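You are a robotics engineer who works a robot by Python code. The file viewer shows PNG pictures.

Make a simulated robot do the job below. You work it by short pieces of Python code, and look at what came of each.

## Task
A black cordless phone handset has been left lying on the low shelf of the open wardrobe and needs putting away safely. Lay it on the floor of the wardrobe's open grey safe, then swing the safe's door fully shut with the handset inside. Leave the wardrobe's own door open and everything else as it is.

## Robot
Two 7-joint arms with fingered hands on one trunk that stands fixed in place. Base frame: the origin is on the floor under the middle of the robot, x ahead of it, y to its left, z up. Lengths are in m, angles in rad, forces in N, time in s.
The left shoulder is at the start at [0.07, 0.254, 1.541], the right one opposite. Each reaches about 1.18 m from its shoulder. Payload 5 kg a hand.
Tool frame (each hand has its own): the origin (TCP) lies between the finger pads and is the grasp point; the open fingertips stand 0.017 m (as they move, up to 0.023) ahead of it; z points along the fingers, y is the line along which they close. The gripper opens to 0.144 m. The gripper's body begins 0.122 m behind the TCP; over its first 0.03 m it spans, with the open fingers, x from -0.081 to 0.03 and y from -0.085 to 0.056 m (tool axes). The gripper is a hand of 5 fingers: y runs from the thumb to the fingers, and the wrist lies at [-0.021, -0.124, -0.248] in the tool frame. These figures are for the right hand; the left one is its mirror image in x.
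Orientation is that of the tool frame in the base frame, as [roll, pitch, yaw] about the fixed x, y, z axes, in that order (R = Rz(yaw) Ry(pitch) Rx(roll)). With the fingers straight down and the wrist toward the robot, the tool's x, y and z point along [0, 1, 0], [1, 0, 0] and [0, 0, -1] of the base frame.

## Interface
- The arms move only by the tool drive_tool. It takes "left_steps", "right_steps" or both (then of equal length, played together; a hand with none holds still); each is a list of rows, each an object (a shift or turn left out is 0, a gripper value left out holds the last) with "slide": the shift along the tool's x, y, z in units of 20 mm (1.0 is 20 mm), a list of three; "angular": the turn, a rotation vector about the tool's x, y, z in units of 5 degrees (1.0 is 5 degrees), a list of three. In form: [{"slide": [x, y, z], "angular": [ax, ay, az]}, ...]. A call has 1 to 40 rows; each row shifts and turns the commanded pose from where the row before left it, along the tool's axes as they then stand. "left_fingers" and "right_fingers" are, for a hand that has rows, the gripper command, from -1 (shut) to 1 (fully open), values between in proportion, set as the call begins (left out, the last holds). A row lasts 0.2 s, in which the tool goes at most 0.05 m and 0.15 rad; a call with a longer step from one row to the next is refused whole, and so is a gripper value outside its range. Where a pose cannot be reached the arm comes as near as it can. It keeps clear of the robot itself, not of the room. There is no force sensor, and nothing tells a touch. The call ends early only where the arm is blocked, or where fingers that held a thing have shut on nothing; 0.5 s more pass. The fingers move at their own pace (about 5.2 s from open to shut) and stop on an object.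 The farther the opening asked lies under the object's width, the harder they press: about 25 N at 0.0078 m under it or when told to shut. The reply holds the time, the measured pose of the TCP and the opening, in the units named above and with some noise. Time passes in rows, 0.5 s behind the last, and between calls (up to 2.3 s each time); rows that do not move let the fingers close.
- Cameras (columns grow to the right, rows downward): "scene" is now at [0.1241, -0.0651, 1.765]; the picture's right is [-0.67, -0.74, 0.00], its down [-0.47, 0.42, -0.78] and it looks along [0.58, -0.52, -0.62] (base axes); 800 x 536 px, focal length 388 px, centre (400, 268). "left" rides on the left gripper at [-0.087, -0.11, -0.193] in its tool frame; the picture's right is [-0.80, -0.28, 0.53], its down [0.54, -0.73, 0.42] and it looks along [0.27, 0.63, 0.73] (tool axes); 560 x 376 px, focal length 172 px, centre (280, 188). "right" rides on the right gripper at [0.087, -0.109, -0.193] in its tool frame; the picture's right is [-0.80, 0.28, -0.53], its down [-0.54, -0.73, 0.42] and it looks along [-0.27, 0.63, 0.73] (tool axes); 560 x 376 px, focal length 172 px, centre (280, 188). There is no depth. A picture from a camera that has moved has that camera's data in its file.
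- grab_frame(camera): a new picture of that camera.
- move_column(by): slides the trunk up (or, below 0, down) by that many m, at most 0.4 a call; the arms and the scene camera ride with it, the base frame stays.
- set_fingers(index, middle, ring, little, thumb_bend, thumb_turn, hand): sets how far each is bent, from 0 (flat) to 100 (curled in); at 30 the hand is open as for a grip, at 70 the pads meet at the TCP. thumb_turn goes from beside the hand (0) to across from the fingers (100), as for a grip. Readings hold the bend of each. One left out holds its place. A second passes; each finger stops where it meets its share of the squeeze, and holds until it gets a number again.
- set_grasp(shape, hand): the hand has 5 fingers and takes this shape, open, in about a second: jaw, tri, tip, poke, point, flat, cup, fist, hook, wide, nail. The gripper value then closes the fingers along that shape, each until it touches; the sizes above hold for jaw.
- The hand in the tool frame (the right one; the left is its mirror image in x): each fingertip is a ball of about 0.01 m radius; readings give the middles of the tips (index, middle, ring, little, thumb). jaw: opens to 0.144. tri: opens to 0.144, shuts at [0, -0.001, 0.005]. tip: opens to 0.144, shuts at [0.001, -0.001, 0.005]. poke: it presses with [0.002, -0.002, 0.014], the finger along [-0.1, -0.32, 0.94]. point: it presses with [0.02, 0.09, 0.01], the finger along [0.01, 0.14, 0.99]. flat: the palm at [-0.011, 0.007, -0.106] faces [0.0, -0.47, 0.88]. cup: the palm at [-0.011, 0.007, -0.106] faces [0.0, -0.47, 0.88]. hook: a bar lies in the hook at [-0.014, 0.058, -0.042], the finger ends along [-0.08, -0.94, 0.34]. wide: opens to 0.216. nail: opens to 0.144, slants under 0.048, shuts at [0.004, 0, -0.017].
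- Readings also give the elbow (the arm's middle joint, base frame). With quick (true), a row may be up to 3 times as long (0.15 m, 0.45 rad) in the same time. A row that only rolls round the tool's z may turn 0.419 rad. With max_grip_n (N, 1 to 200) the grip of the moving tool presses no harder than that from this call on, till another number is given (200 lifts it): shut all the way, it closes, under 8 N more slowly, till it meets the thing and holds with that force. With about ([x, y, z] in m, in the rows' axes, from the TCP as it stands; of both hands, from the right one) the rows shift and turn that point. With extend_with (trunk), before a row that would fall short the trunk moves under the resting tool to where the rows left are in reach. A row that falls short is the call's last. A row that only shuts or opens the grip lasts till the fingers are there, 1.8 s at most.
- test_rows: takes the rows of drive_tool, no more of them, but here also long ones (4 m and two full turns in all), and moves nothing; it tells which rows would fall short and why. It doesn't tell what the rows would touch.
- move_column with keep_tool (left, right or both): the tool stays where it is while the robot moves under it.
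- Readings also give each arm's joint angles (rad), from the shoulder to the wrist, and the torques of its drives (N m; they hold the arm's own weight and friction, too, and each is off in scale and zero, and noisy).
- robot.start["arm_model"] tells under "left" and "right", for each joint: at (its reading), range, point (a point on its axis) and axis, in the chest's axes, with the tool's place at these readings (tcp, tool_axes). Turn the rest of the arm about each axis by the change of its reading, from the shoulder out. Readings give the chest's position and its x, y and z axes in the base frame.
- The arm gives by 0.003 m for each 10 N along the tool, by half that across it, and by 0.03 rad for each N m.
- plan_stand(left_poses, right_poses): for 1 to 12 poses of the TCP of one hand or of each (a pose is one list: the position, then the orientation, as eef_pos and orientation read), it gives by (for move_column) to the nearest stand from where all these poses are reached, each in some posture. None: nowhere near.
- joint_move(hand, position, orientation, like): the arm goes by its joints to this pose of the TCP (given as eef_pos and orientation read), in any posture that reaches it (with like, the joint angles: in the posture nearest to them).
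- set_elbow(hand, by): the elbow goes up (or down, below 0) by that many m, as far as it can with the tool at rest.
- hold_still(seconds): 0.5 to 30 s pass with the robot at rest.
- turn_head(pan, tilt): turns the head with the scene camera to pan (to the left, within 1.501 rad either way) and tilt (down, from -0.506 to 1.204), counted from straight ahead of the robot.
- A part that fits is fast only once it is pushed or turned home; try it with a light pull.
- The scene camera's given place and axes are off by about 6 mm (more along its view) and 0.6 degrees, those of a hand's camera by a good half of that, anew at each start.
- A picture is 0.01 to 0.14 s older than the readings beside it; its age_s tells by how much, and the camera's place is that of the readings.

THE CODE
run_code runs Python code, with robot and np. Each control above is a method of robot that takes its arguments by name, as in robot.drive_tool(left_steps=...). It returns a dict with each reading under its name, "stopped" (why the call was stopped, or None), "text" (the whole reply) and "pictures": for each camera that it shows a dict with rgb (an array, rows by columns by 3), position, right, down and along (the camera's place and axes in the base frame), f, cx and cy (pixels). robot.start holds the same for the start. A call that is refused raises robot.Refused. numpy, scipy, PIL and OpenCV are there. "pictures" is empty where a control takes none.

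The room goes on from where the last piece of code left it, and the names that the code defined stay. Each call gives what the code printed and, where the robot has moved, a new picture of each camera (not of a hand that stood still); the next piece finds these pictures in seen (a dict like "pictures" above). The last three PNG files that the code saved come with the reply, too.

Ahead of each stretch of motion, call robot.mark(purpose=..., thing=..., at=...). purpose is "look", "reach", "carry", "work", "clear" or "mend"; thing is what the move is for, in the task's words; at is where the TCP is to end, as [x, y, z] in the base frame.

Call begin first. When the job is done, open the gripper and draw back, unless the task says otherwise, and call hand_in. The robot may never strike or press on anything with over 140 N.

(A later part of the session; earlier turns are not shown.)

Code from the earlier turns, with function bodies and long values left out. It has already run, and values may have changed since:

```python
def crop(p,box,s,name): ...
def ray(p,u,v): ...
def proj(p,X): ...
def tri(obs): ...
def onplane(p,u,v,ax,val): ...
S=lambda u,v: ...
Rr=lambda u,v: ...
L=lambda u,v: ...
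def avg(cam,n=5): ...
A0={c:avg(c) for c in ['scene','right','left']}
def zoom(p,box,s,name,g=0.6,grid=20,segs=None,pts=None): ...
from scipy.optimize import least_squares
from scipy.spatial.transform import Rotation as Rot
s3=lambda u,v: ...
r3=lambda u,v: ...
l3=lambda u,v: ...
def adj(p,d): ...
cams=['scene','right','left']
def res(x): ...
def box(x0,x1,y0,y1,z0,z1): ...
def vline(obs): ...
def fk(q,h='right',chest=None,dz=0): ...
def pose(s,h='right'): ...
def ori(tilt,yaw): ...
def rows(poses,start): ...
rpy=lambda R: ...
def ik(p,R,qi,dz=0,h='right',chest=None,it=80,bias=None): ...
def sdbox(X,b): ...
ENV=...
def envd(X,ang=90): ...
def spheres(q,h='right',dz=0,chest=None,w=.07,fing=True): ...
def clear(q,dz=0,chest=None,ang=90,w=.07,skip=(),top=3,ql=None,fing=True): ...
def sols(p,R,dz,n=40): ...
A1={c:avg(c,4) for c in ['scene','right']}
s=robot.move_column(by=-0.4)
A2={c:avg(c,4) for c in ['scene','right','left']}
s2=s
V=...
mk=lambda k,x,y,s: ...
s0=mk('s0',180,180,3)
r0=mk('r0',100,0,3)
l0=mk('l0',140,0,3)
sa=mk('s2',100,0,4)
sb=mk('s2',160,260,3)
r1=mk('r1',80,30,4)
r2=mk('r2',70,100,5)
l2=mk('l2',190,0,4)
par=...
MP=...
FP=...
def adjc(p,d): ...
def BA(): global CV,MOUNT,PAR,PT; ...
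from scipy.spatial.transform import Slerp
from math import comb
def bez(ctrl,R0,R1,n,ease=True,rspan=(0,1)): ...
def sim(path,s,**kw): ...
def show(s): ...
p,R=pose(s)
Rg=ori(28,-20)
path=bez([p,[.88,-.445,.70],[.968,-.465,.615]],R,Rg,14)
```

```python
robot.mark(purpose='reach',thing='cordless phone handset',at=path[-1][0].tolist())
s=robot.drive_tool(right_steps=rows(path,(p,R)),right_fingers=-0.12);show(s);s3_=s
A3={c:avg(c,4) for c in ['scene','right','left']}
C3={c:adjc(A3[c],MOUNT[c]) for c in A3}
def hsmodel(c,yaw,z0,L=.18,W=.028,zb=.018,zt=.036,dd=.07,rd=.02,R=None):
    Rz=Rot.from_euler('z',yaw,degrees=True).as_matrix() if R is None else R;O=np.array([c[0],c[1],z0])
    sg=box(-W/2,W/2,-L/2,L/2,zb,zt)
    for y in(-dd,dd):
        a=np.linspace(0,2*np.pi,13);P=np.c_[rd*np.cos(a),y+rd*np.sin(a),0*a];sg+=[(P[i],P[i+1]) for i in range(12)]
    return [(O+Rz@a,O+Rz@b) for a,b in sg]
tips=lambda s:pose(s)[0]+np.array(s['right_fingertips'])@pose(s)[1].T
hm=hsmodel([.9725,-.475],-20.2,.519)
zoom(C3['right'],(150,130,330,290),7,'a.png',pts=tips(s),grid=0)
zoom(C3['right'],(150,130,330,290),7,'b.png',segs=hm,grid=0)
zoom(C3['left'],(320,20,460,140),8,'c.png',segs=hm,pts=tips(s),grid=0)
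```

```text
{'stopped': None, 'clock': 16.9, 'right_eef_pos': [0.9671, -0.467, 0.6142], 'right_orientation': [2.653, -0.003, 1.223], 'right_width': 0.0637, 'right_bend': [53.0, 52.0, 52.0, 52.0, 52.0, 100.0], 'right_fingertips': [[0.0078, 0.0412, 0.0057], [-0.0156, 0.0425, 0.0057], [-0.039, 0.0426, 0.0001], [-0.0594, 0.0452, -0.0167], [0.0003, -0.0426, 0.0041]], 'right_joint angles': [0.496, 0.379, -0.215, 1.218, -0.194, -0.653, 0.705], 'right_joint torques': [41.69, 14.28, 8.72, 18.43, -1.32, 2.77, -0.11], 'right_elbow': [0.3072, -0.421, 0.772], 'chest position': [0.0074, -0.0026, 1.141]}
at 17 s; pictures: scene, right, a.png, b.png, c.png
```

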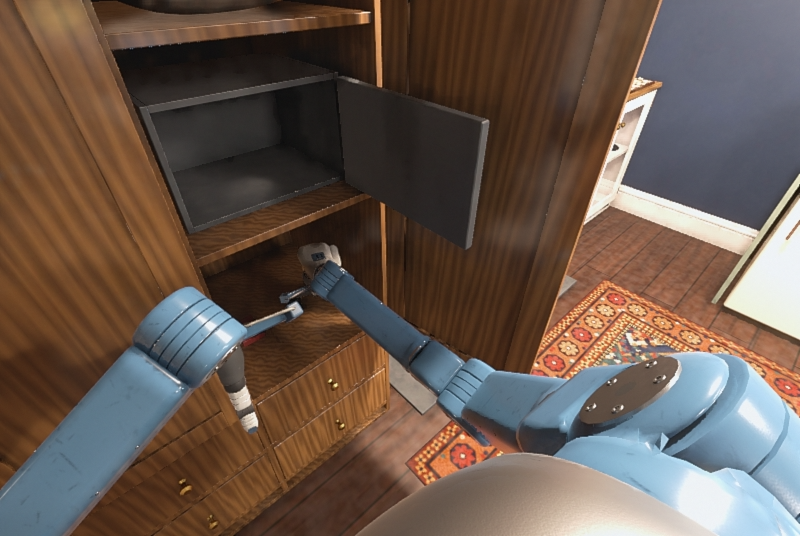

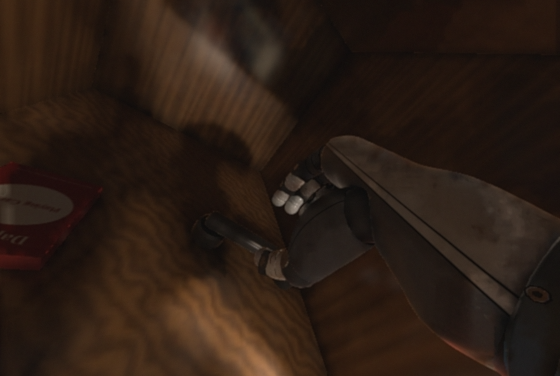

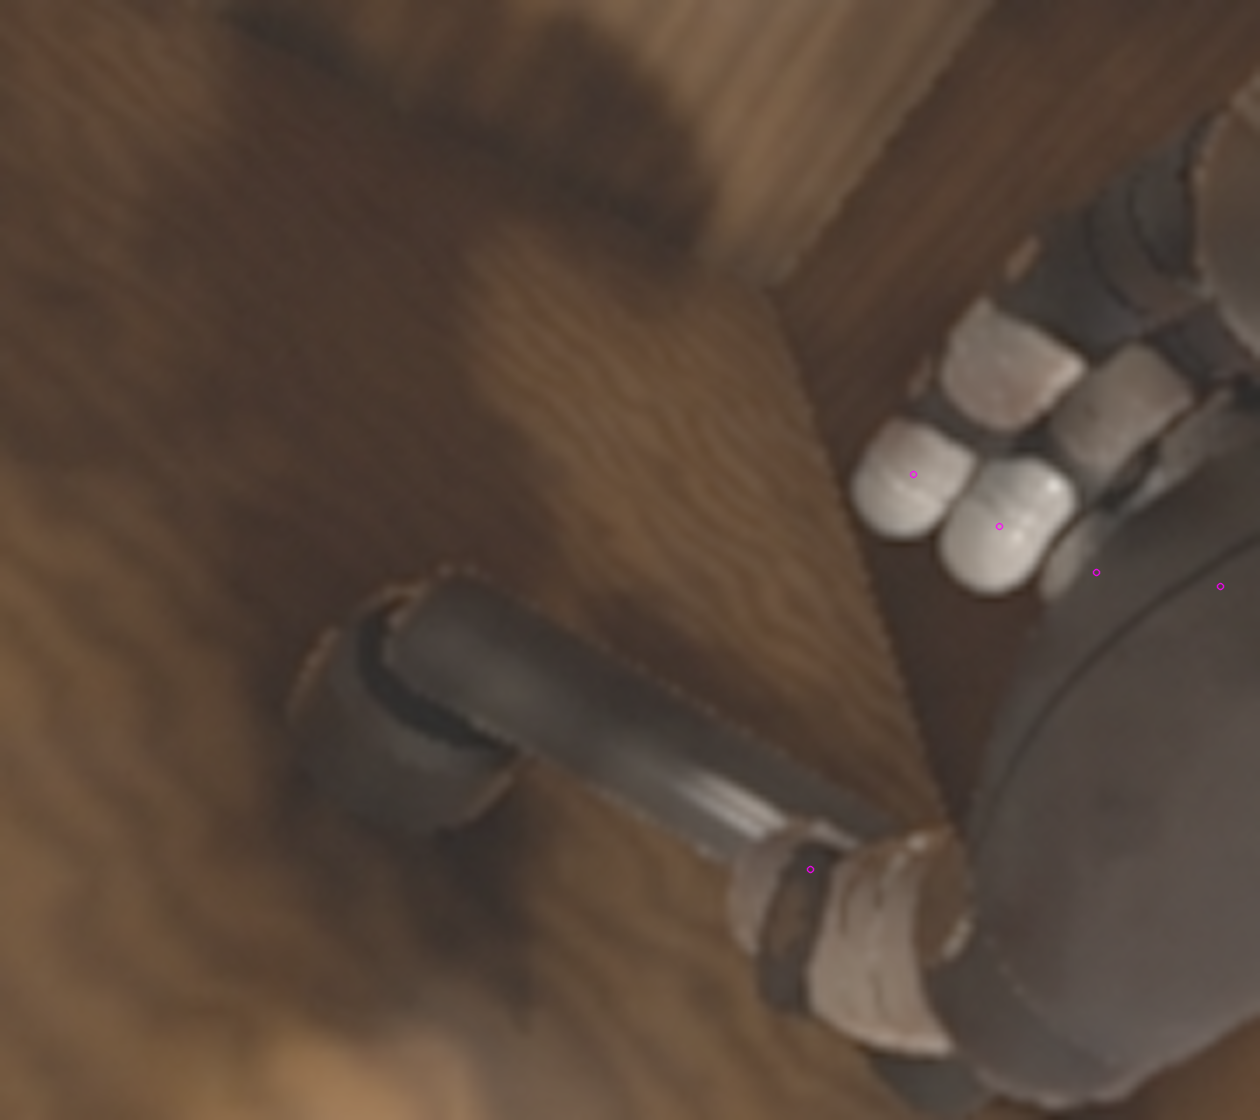

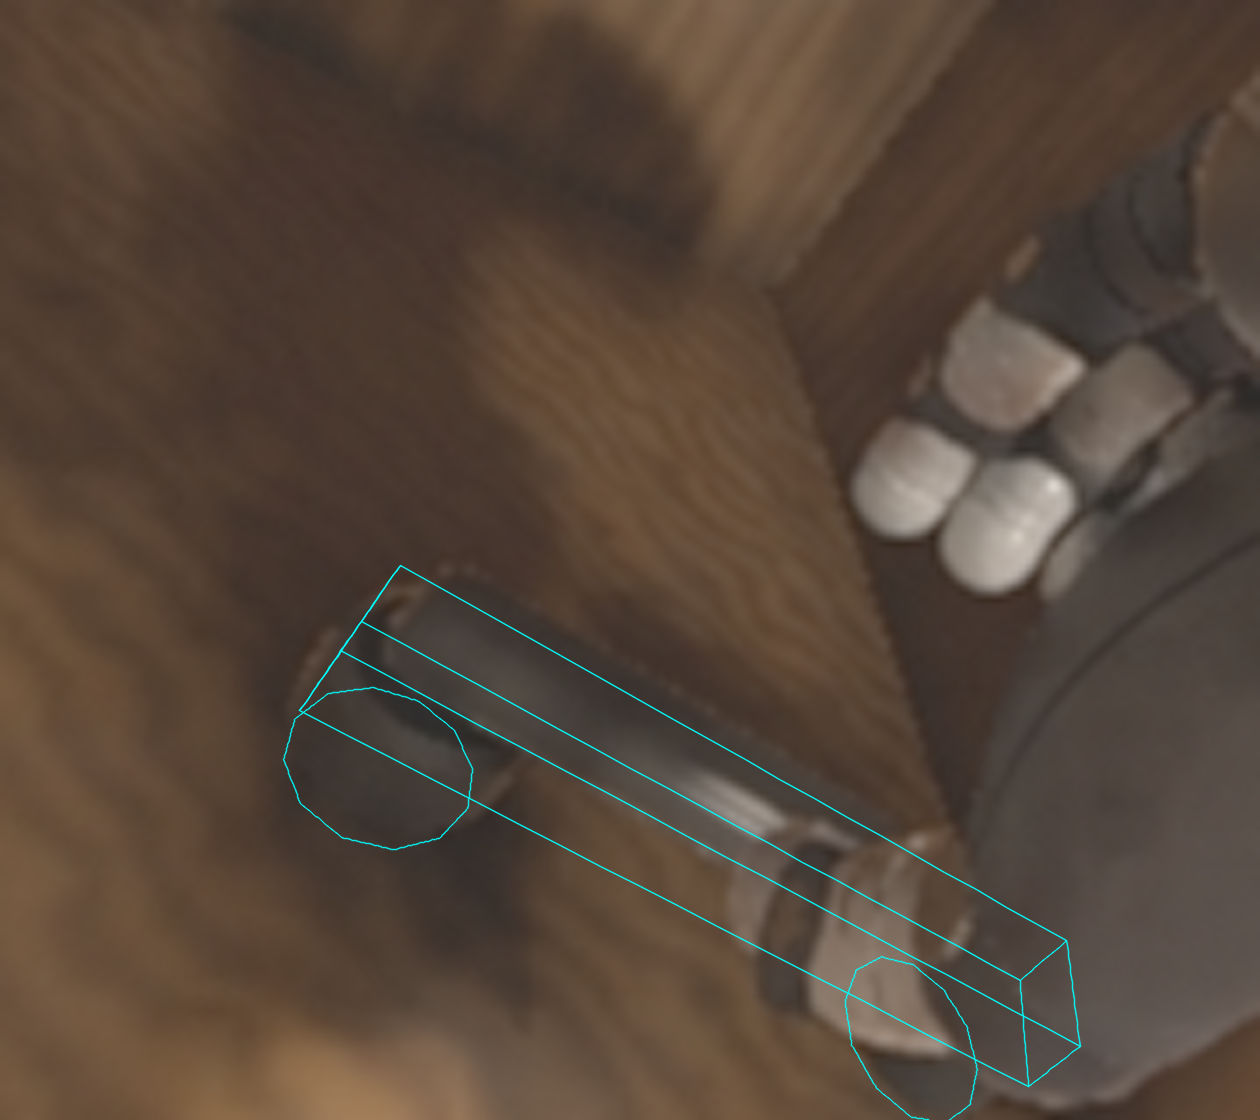

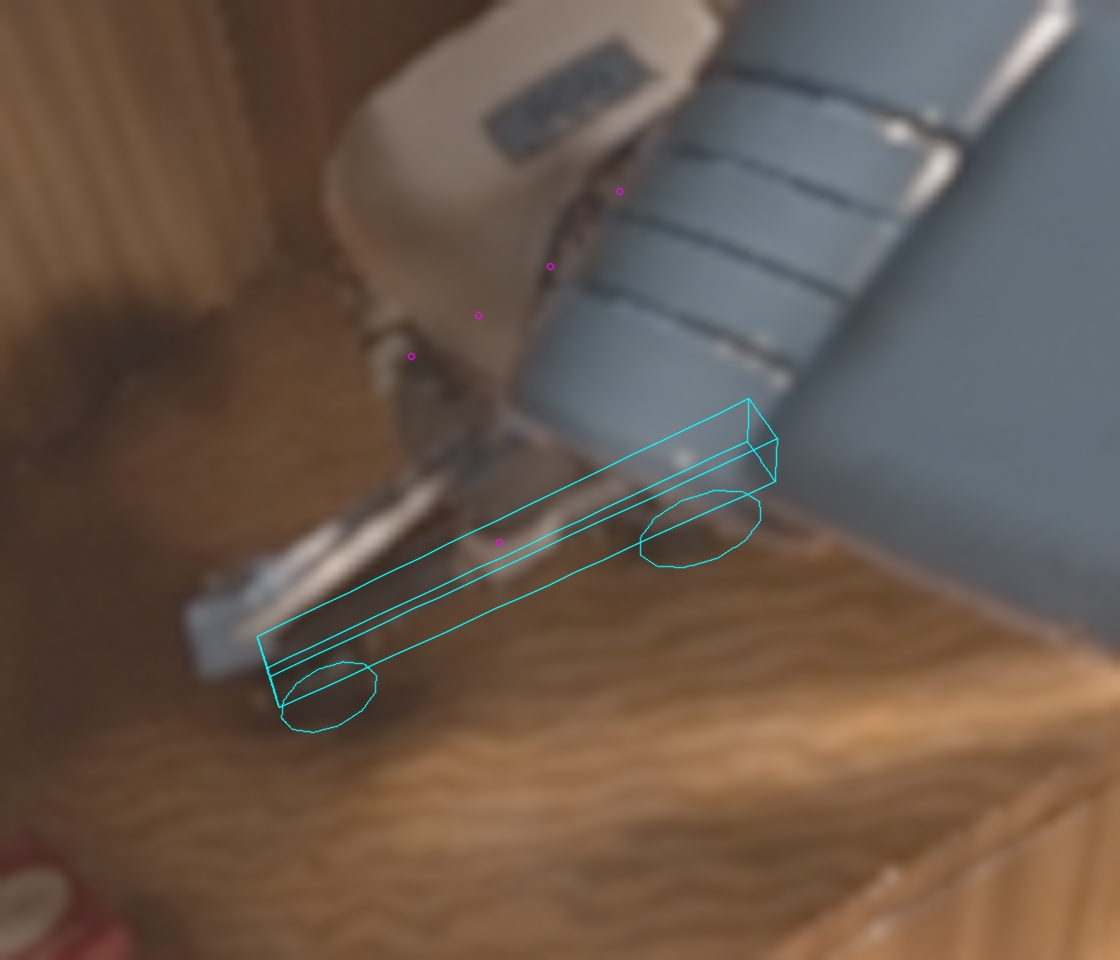

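```python
V['r3']=('right',A3['right']);r3=mk('r3',150,130,7)
MP[10][1].append(r3(769,291))
BA()
sz=mk('s0',295,345,14)
E=[(r3(480,580),1),(r3(700,710),1),(r3(880,818),1),(r3(525,752),-1),(r3(720,860),-1),(r2(805,353),1),(r2(960,458),1),(r2(822,400),-1),(r2(912,456),-1),
(r1(420,838),1),(r1(535,892),1),(r1(428,872),-1),(r1(495,902),-1),(l2(700,370),1),(l2(850,297),1),(l2(715,394),-1),(l2(820,341),-1),(sz(512,275),1),(sz(612,246),1),(sz(330,440),-1),(sz(640,335),-1),(sb(400,97),1),(sb(520,68),1),(sb(420,113),-1),(sb(510,92),-1)]
def rr(x):
    c=np.array([x[0],-.475,x[1]]);ax=np.array([-np.sin(x[2]),np.cos(x[2]),0]);w=np.array([np.cos(x[2]),np.sin(x[2]),0]);r=[]
    for (k,u,v),sg in E:
        o_,d=ray(CV[k],u,v);n=np.cross(d,ax);n/=np.linalg.norm(n);n*=np.sign(n[2])
        r.append(((o_-c)@n-sg*np.hypot(x[3]*(n@w),x[4]*n[2]))/np.linalg.norm(o_-c)*CV[k]['f'])
    return r
o=least_squares(rr,[.972,.548,-.35,.014,.009]);print(o.x,np.degrees(o.x[2]),np.round(o.fun,1))
```

```text
big ('sx', 'yRo', 'zt') [[-0.1, -1.8], [-0.1, 0.1]]
  big ('sxb', 'yRi', 'zf') [[0.3, 0.4], [-1.2, 0.3], [-0.6, -0.0], [-0.2, -0.6]]
  big ('hx', 'hy', 'dzb') [[0.4, 0.6], [0.4, -0.5], [0.1, -0.1], [-1.3, -0.0]]
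  big panel [[0.1, 0.2], [0.7, 0.7], [0.2, 0.1], [0.1, 0.4], [-1.4, -0.5]]
{'scene': array([ 0.0009, -0.0012, -0.0112,  0.0032,  0.0033, -0.0006]), 'right': array([-0.0002, -0.0006,  0.006 , -0.0079, -0.0041, -0.0067]), 'left': array([ 0.0005,  0.0052, -0.    ,  0.0006, -0.004 ,  0.002 ])} 0.7469907074960183
{'yaw': -0.0037, 'sx': 0.8642, 'sxb': 1.1504, 'yLo': -0.1793, 'yLi': -0.1905, 'yRi': -0.5357, 'yRo': -0.555, 'zb': 0.9505, 'zf': 0.9608, 'zc': 1.1761, 'zt': 1.189, 'wx': 0.7657, 'wxb': 1.3134, 'wyL': -0.1583, 'wyR': -0.5767, 'zlow': 0.5184, 'mx': 0.773, 'zmb': 0.9332, 'zut': 1.2986, 'zub': 1.2815, 'dx': 0.4689, 'dy': -0.5399, 'dzb': 0.9542, 'dzt': 1.1862, 'hx': 0.841, 'hy': -0.5366, 'kx': 0.7354, 'ky': -0.3669, 'k1': 0.4059, 'k2': 0.1858, 'dxo': 0.4672, 'dyo': -0.5551}
{'mat': array([ 0.6609, -0.6735,  0.0042]), 'rug': array([ 0.5679, -0.501 ,  0.0055]), 'f1': array([ 0.4522, -0.6671,  0.0082]), 'card': array([ 0.9818, -0.2465,  0.5378]), 'panel': array([ 0.7413, -0.0839,  0.5764]), 'wpanel': array([ 0.6778, -0.5864,  0.574 ]), 'wpanel2': array([ 0.3796, -0.6368,  0.5775]), 'wcorner': array([ 0.3245, -0.6555,  0.5043]), 'pilR': array([ 0.8123, -0.5465,  1.3693]), 'hsL': array([ 0.997 , -0.4092,  0.5314]), 'hsR': array([ 0.9487, -0.5401,  0.5287])}
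[ 0.9757  0.5539 -0.3659  0.0158  0.0074] -20.966529576946343 [ 0.6  0.4 -0.   0.1  0.   0.2 -0.2 -0.2  0.3 -0.3  0.5 -0.1  0.4 -0.5 -0.2 -0.5  0.3 -0.1 -0.1 -0.5  0.3 -0.8 -0.5 -0.  -0.2]
at 17 s; pictures: none, as the robot has not moved
```

```python
HC=np.array([.9757,-.475,.554]);Rg=ori(23,-20.7)
pg=HC-Rg@np.array([-.009,0,-.003]);pg[2]=.5525;print(pg)
p,R=pose(s)
path=bez([p,pg+[-.004,.001,.03],pg],R,Rg,6,rspan=(0,.7))
sim(path,s,w=.055)
robot.mark(purpose='reach',thing='cordless phone handset',at=pg.tolist())
s=robot.drive_tool(right_steps=rows(path,(p,R)),right_fingers=-0.24);show(s)
if s['stopped'] is None and np.linalg.norm(pose(s)[0]-pg)<.005:
    Z={'slide':[0,0,0],'angular':[0,0,0]}
    s=robot.drive_tool(right_steps=[Z],right_fingers=-1,max_grip_n=15);show(s)
s4=s
C4={c:adjc(avg(c,3),MOUNT[c]) for c in ['right','left']}
hm=hsmodel(HC,-20.7,.519,W=.03,zb=.027,zt=.043)
zoom(C4['right'],(150,110,330,270),7,'a.png',pts=tips(s),grid=0)
zoom(C4['right'],(150,110,330,270),7,'b.png',segs=hm,grid=0)
zoom(C4['left'],(320,20,460,140),8,'c.png',grid=0)
```

```text
[ 0.98   -0.467   0.5525]
sim [((0.004, 'low', 'hand10'), 5, True), ((0.01, 'low', 'hand10'), 4, True), ((0.021, 'low', 'hand10'), 3, True)] True [ 0.59  0.33 -0.24  0.97 -0.18 -0.58  0.7 ] [ 0.3452 -0.3985  0.7891]
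{'stopped': None, 'clock': 18.6, 'right_eef_pos': [0.9798, -0.4676, 0.5522], 'right_orientation': [2.742, 0.002, 1.205], 'right_width': 0.0553, 'right_bend': [55.0, 55.0, 55.0, 55.0, 54.0, 100.0], 'right_fingertips': [[0.0079, 0.037, 0.0051], [-0.0142, 0.0366, 0.005], [-0.0389, 0.0381, 0.0], [-0.0602, 0.0417, -0.0168], [-0.0002, -0.0379, 0.0043]], 'right_joint angles': [0.576, 0.33, -0.229, 0.998, -0.192, -0.599, 0.695], 'right_joint torques': [42.16, 11.83, 7.98, 16.89, -1.27, 2.24, 0.07], 'right_elbow': [0.3412, -0.3994, 0.7843], 'chest position': [0.0072, -0.0025, 1.1411]}
{'stopped': None, 'clock': 21.2, 'right_eef_pos': [0.981, -0.4678, 0.5494], 'right_orientation': [2.742, 0.004, 1.204], 'right_width': 0.0219, 'right_bend': [64.0, 65.0, 65.0, 67.0, 63.0, 100.0], 'right_fingertips': [[0.0082, 0.0207, 0.006], [-0.0164, 0.0202, 0.0048], [-0.0393, 0.0204, 0.0003], [-0.061, 0.0181, -0.0171], [0.0007, -0.0235, 0.0037]], 'right_joint angles': [0.574, 0.33, -0.227, 0.997, -0.195, -0.595, 0.698], 'right_joint torques': [46.7, 12.63, 8.0, 19.06, -1.19, 2.59, -0.07], 'right_elbow': [0.3389, -0.3981, 0.7836], 'chest position': [0.0077, -0.0027, 1.141]}
at 21 s; pictures: scene, right, a.png, b.png, c.png
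```

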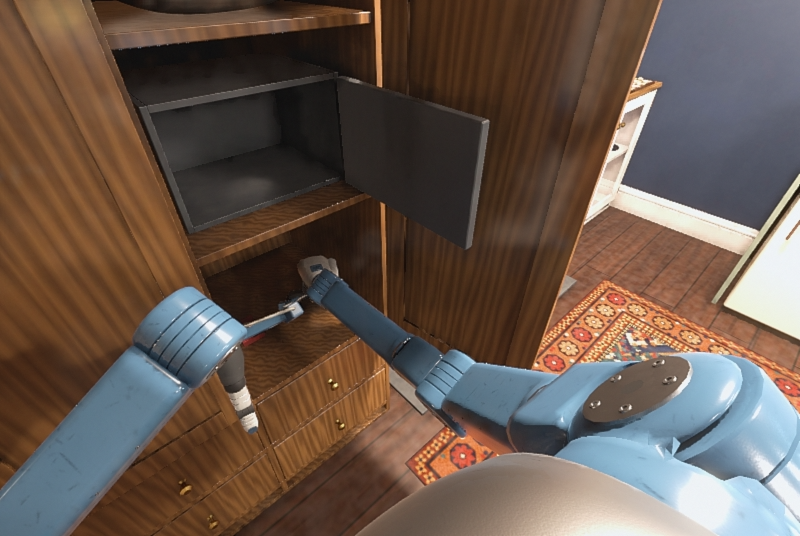

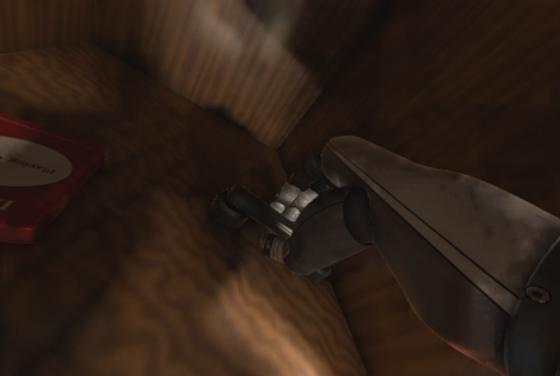

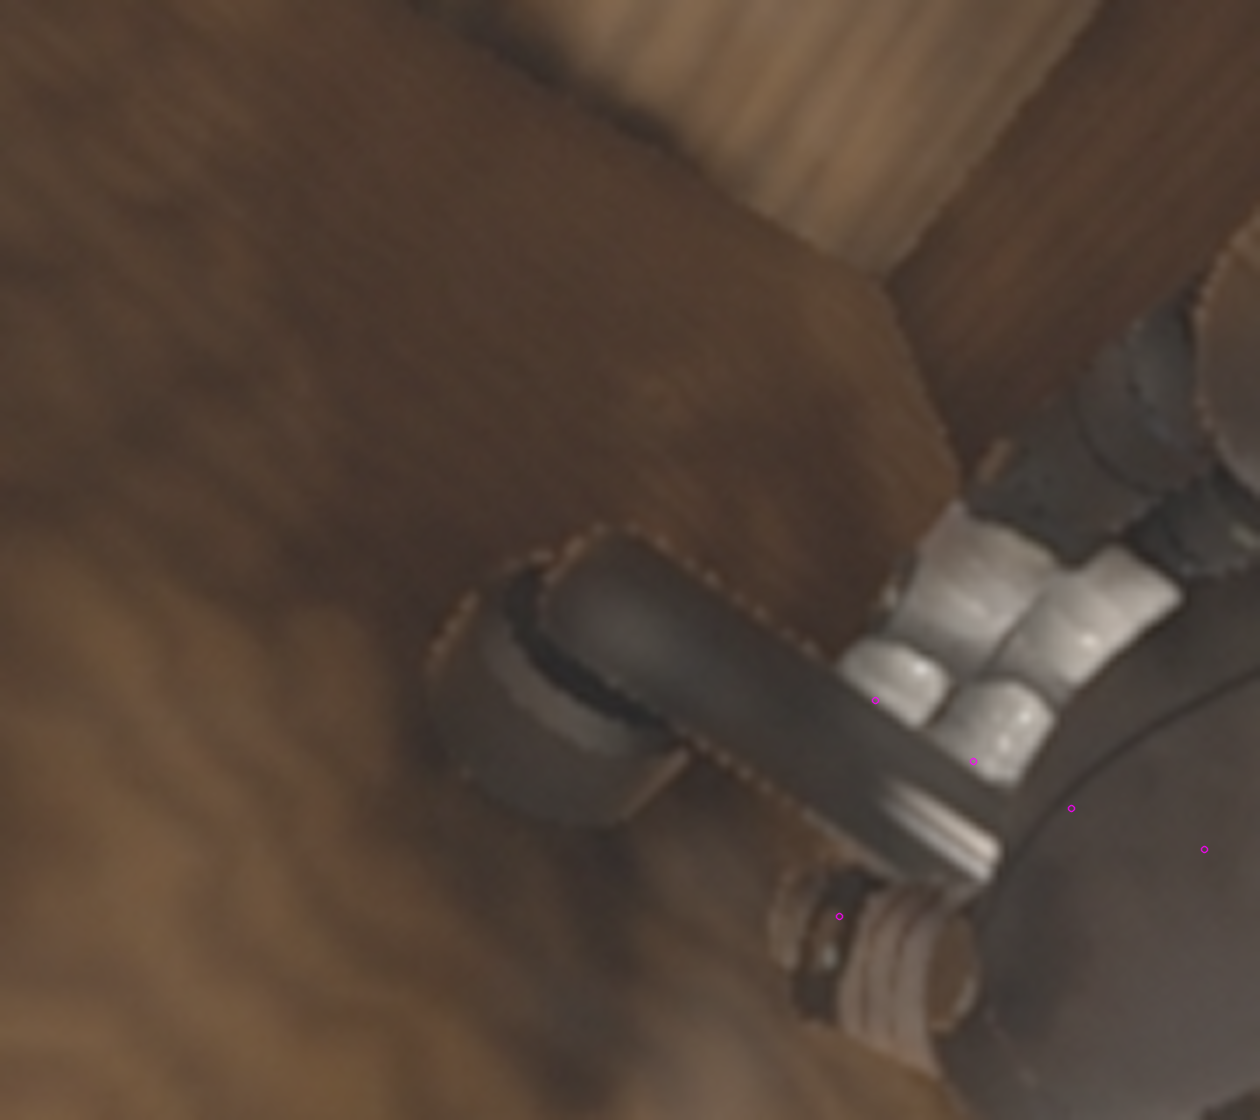

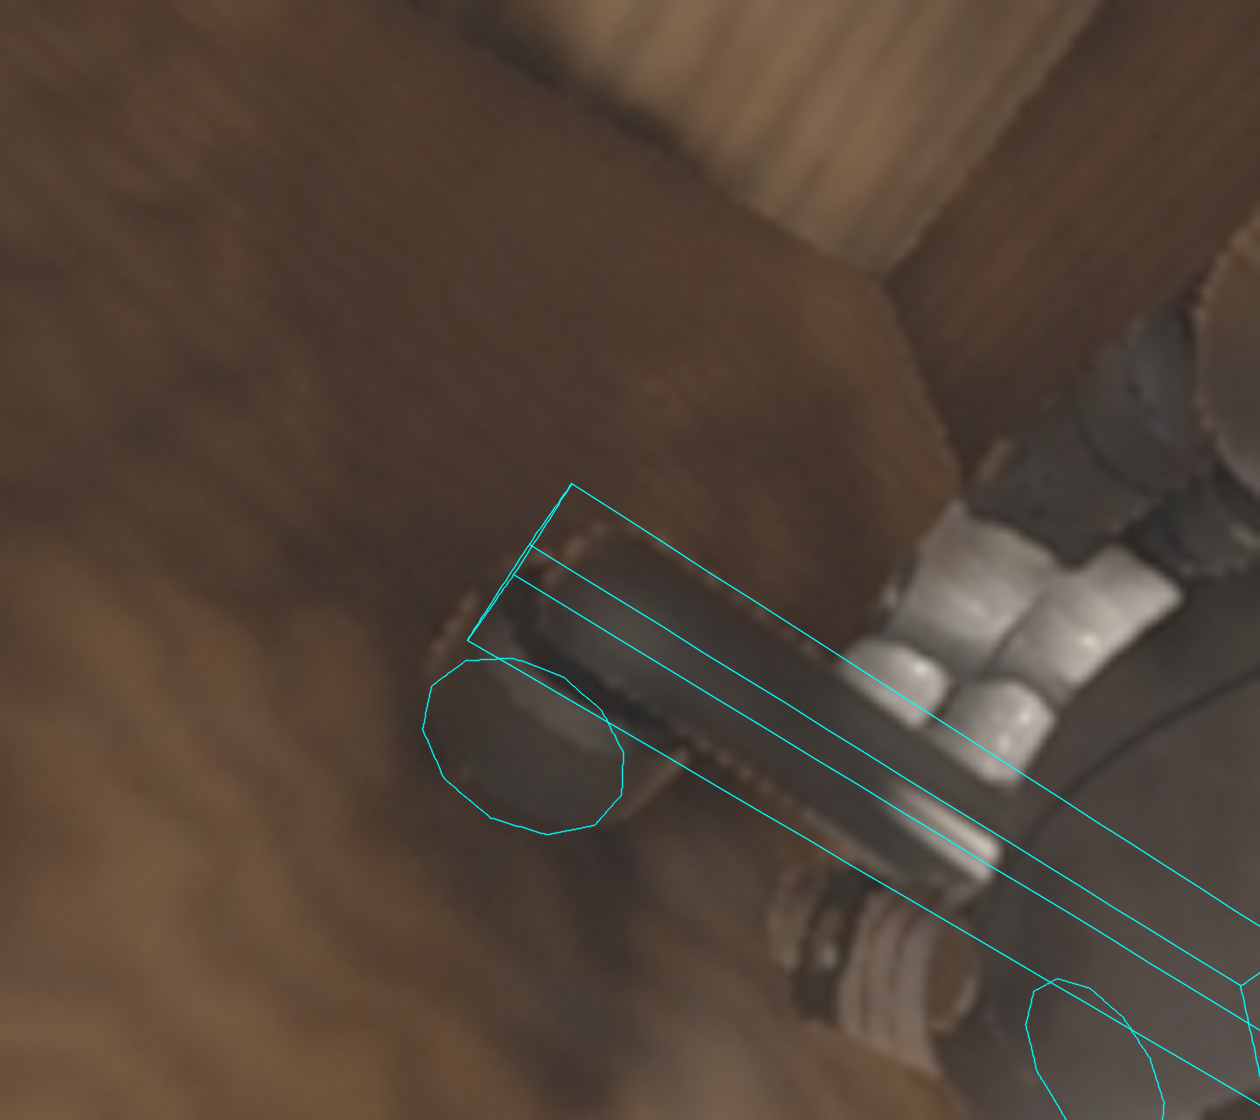

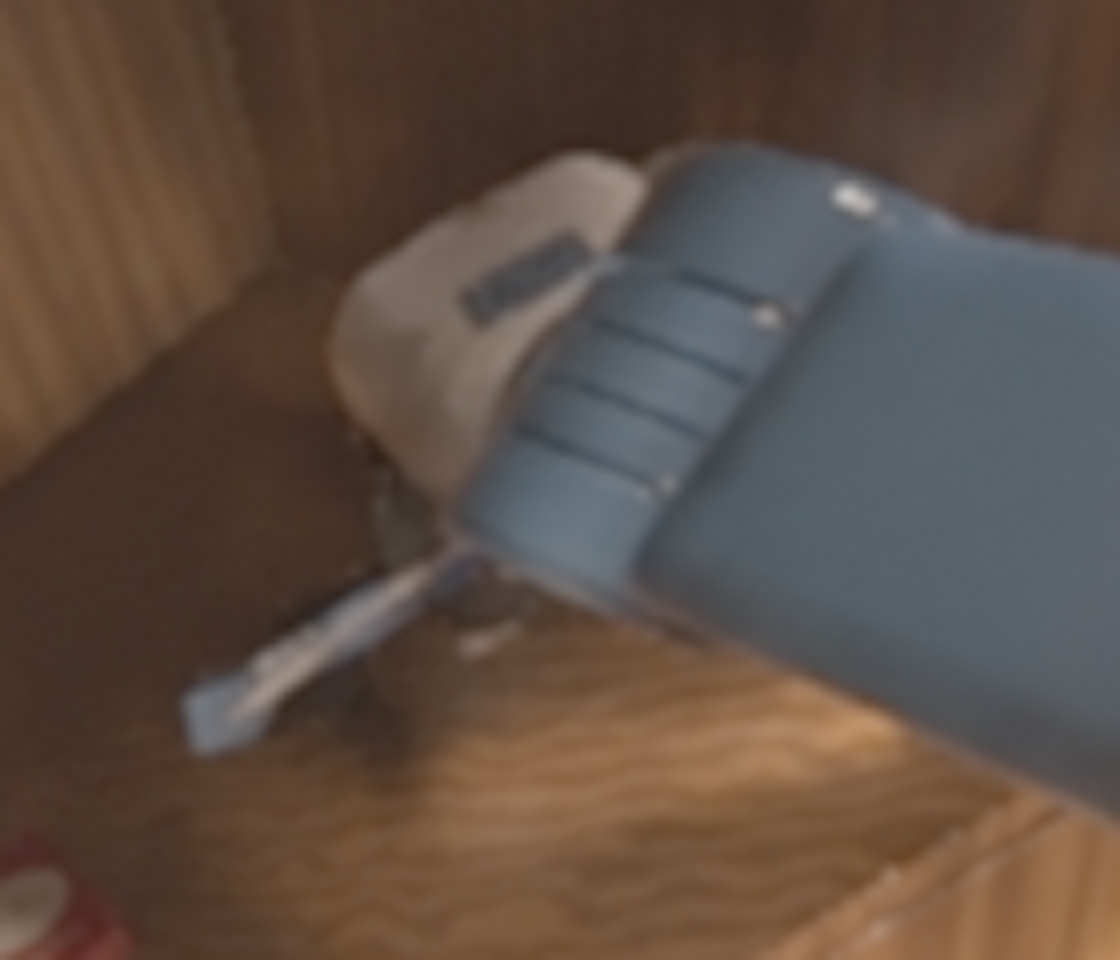

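```python
p,R=pose(s)
path=bez([p,p+[0,0,.09],[.92,-.42,.645],[.675,-.365,.645]],R,ori(27,-6),18,rspan=(.15,1))
qe=sim(path,s,w=.022,skip=('low',));print(robot.test_rows(right_steps=rows(path,(p,R)))['text'])
robot.mark(purpose='carry',thing='cordless phone handset',at=path[-1][0].tolist())
s=robot.drive_tool(right_steps=rows(path,(p,R)));show(s);s5=s
C5={c:adjc(avg(c,3),MOUNT[c]) for c in ['right','left','scene']}
def carried(sg,sa_,sb_):
    pa,Ra=pose(sa_);pb,Rb=pose(sb_);f=lambda X:pb+Rb@Ra.T@(X-pa);return [(f(a),f(b)) for a,b in sg]
zoom(C5['right'],(150,130,350,310),6,'a.png',segs=carried(hm,s4,s),grid=0)
zoom(C5['left'],(320,60,560,260),5,'b.png',segs=carried(hm,s4,s),grid=0)
q=np.array(s['right_joint angles']);print(min(clear(q,d,s,w=.022,top=1)[0] for d in np.linspace(0,.4,20)))
```

```text
sim [((0.027, 'rwall', 'hand12'), 0, True), ((0.029, 'rwall', 'hand12'), 1, True), ((0.034, 'rwall', 'hand12'), 2, True)] True [-0.15  0.57 -0.13  2.09 -0.05 -0.82  0.67] [ 0.0454 -0.503   0.7454]
every row is in reach
right fingertips at the last pose, as now bent (base frame): [[0.695, -0.359, 0.651], [0.692, -0.383, 0.652], [0.687, -0.406, 0.656], [0.675, -0.427, 0.67], [0.655, -0.362, 0.633]]
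{'stopped': None, 'clock': 25.8, 'right_eef_pos': [0.673, -0.3643, 0.6467], 'right_orientation': [2.668, -0.001, 1.468], 'right_width': 0.0227, 'right_bend': [65.0, 65.0, 65.0, 67.0, 63.0, 100.0], 'right_fingertips': [[0.0095, 0.0196, 0.0053], [-0.0163, 0.0188, 0.0052], [-0.0393, 0.0204, 0.0003], [-0.061, 0.0181, -0.0171], [-0.0008, -0.0231, 0.004]], 'right_joint angles': [-0.157, 0.588, -0.131, 2.103, -0.059, -0.827, 0.684], 'right_joint torques': [17.86, 17.0, 13.11, 17.13, -1.86, 3.03, 0.03], 'right_elbow': [0.0429, -0.5085, 0.7509], 'chest position': [0.0044, -0.0021, 1.1403]}
(0.063, 'mid', 'hand11')
at 26 s; pictures: scene, right, a.png, b.png
```

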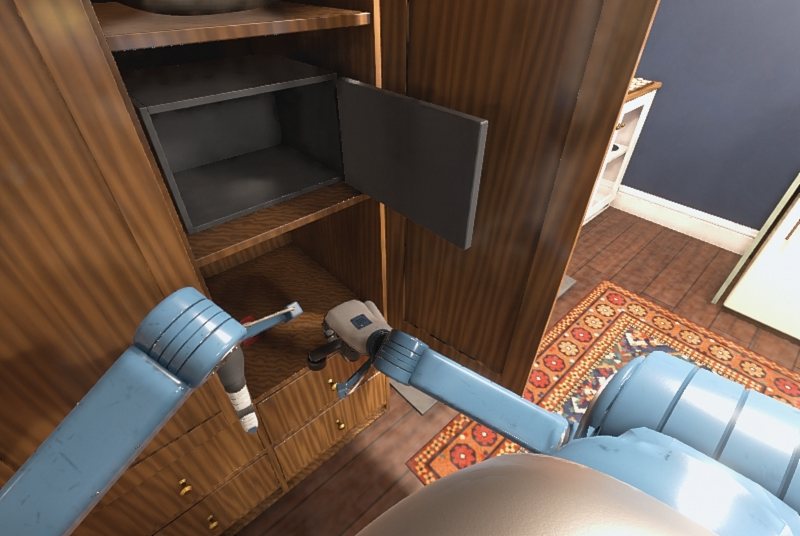

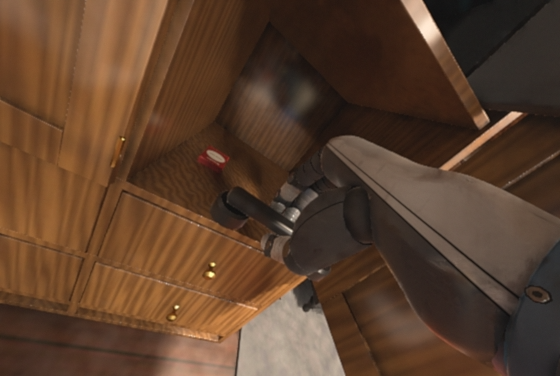

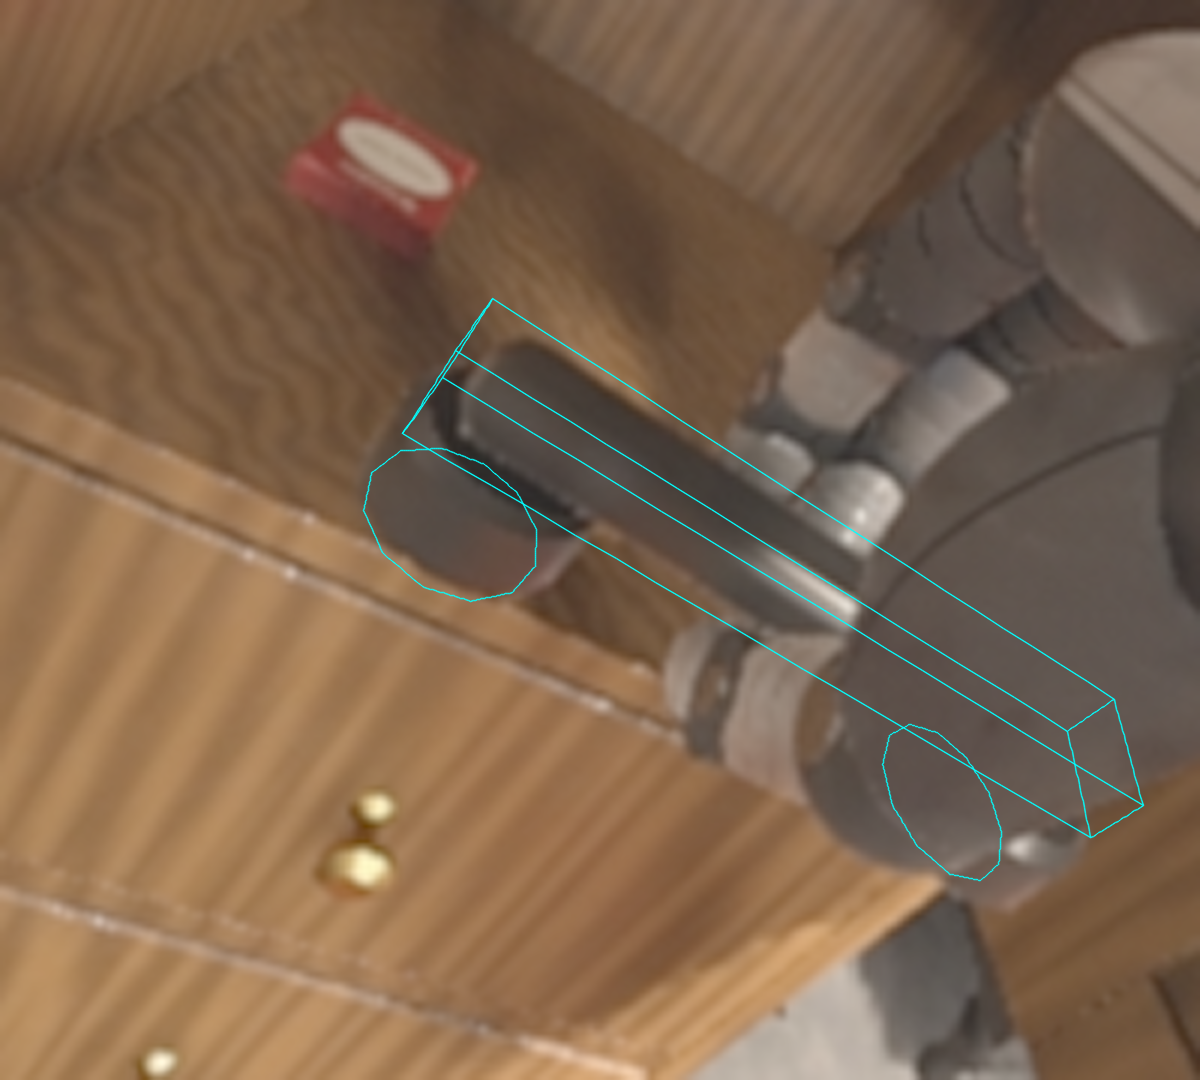

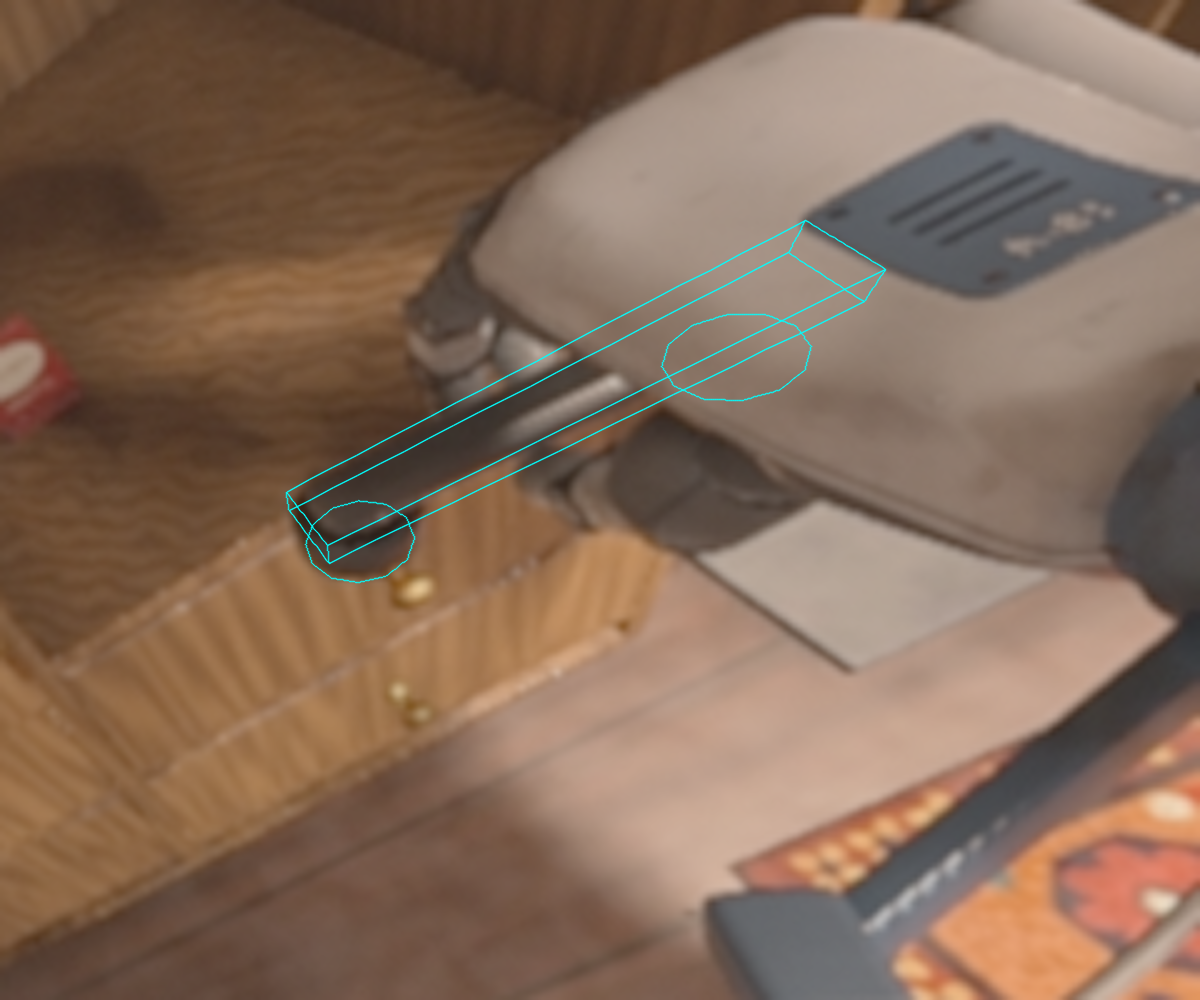

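```python
X,e=tri([(C5['scene'],360,322),(C5['left'],320+1000/5,60+205/5)]);p,R=pose(s);print('plate in tool',R.T@(X-p),e)
robot.mark(purpose='carry',thing='cordless phone handset',at=[.673,-.364,1.045])
s=robot.move_column(by=0.4);show(s);s6=s
A6={c:avg(c,3) for c in ['right','left','scene']};C6={c:adjc(A6[c],MOUNT[c]) for c in A6}
P=PAR
safe=box(P['sx'],P['sxb'],P['yRi'],P['yLi'],P['zf'],P['zc'])+box(P['dx'],P['hx'],P['dyo'],P['dy'],P['dzb'],P['dzt'])
zoom(C6['right'],(100,0,560,376),3,'a.png',segs=safe,grid=0)
p,R=pose(s)
pp=np.array([.95,-.357,.9925])
path=bez([p,[.76,-.36,1.012],[.82,-.357,1.009],[.925,-.357,1.008]],R,ori(30,-3),12,rspan=(0,.5))
path+=bez([path[-1][0],[.95,-.357,1.008],pp],ori(30,-3),ori(26,-3),5)
sim(path,s,w=.022,skip=('sfloor','mid'));print(robot.test_rows(right_steps=rows(path,(p,R)))['text'])
```

```text
plate in tool [-0.0127 -0.0156 -0.1785] [array([ 0. , -0.6]), array([-0.4,  1.4])]
{'stopped': None, 'clock': 31.1, 'right_eef_pos': [0.6733, -0.3649, 1.0462], 'right_orientation': [2.668, -0.001, 1.468], 'right_width': 0.0214, 'right_bend': [65.0, 65.0, 65.0, 67.0, 63.0, 100.0], 'right_fingertips': [[0.0095, 0.0196, 0.0053], [-0.0163, 0.0188, 0.0052], [-0.0393, 0.0204, 0.0003], [-0.061, 0.0181, -0.0171], [0.0, -0.0236, 0.0039]], 'right_joint angles': [-0.159, 0.586, -0.133, 2.103, -0.061, -0.827, 0.686], 'right_joint torques': [19.3, 17.54, 13.96, 17.08, -1.67, 2.81, 0.04], 'right_elbow': [0.0419, -0.5082, 1.1487], 'chest position': [0.0073, -0.0018, 1.5409]}
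sim [((0.016, 'stop', 'hand2'), 13, True), ((0.016, 'stop', 'hand2'), 14, True), ((0.019, 'stop', 'hand2'), 12, True)] True [ 0.49  0.45 -0.42  1.26  0.11 -0.56  0.53] [ 0.3023 -0.4425  1.18  ]
every row is in reach
right fingertips at the last pose, as now bent (base frame): [[0.97, -0.349, 0.996], [0.968, -0.374, 0.997], [0.966, -0.397, 1.002], [0.956, -0.418, 1.016], [0.93, -0.356, 0.979]]
at 31 s; pictures: scene, right, left, a.png
```

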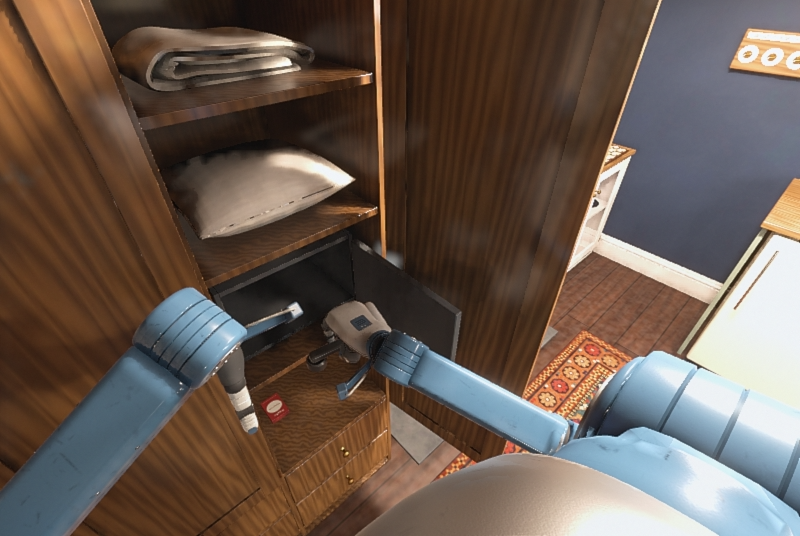

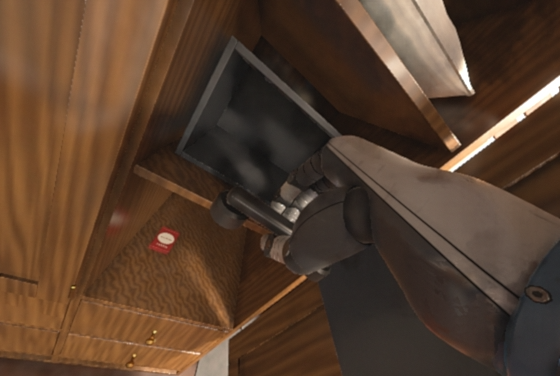

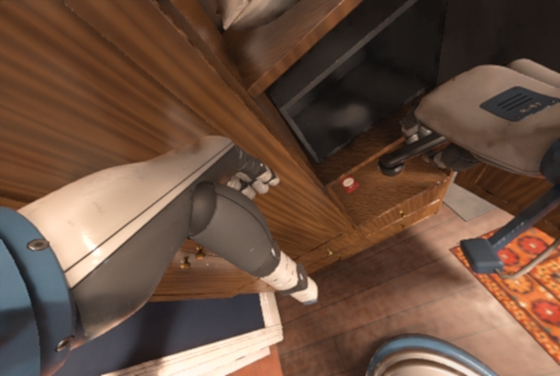

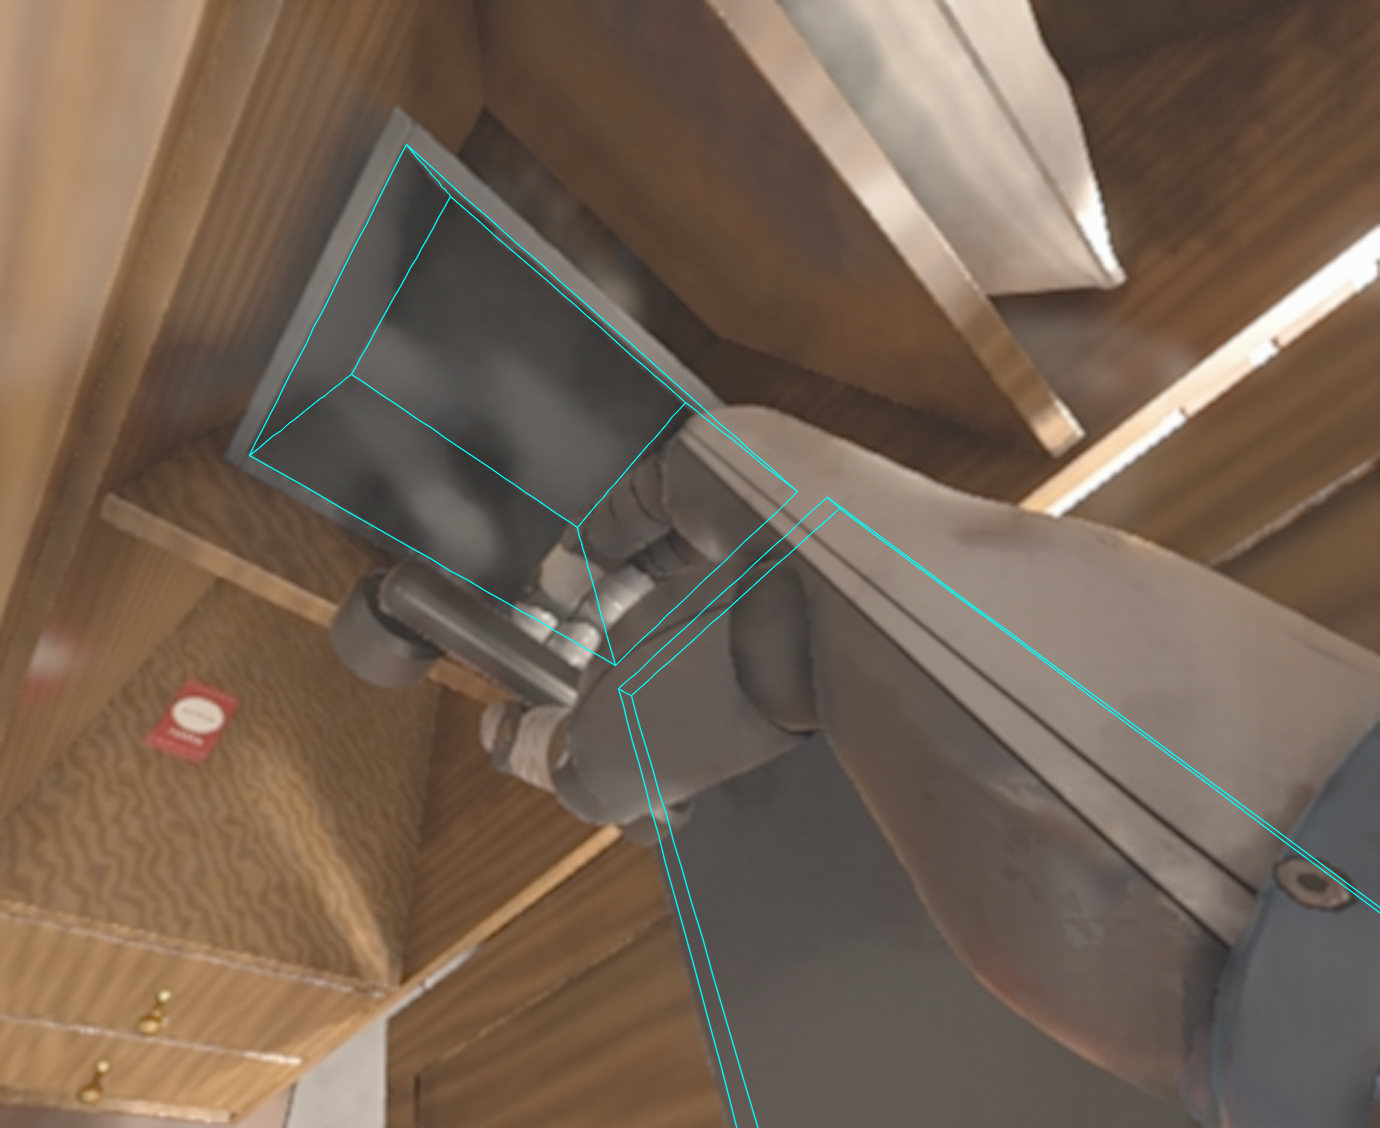

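```python
robot.mark(purpose='carry',thing='cordless phone handset',at=pp.tolist())
s=robot.drive_tool(right_steps=rows(path,(p,R)));show(s);s7=s
A7={c:avg(c,3) for c in ['right','left','scene']};C7={c:adjc(A7[c],MOUNT[c]) for c in A7}
zoom(C7['right'],(0,0,560,376),2,'a.png',segs=safe,grid=0)
zoom(C7['right'],(150,130,350,310),6,'b.png',segs=carried(hm,s4,s),grid=0)
zoom(C7['left'],(270,0,470,180),6,'c.png',grid=0)
```

```text
{'stopped': None, 'clock': 35.0, 'right_eef_pos': [0.9494, -0.3592, 0.9934], 'right_orientation': [2.686, 0.003, 1.519], 'right_width': 0.0215, 'right_bend': [65.0, 65.0, 65.0, 67.0, 63.0, 100.0], 'right_fingertips': [[0.0095, 0.0196, 0.0053], [-0.0163, 0.0188, 0.0052], [-0.0393, 0.0204, 0.0003], [-0.061, 0.0181, -0.0171], [0.0005, -0.0224, 0.0048]], 'right_joint angles': [0.476, 0.445, -0.396, 1.299, 0.101, -0.576, 0.513], 'right_joint torques': [41.87, 12.13, 13.8, 17.64, -1.06, 3.31, 0.0], 'right_elbow': [0.2968, -0.4421, 1.1745], 'chest position': [0.0089, -0.0031, 1.5405]}
at 35 s; pictures: scene, right, a.png, b.png, c.png
```

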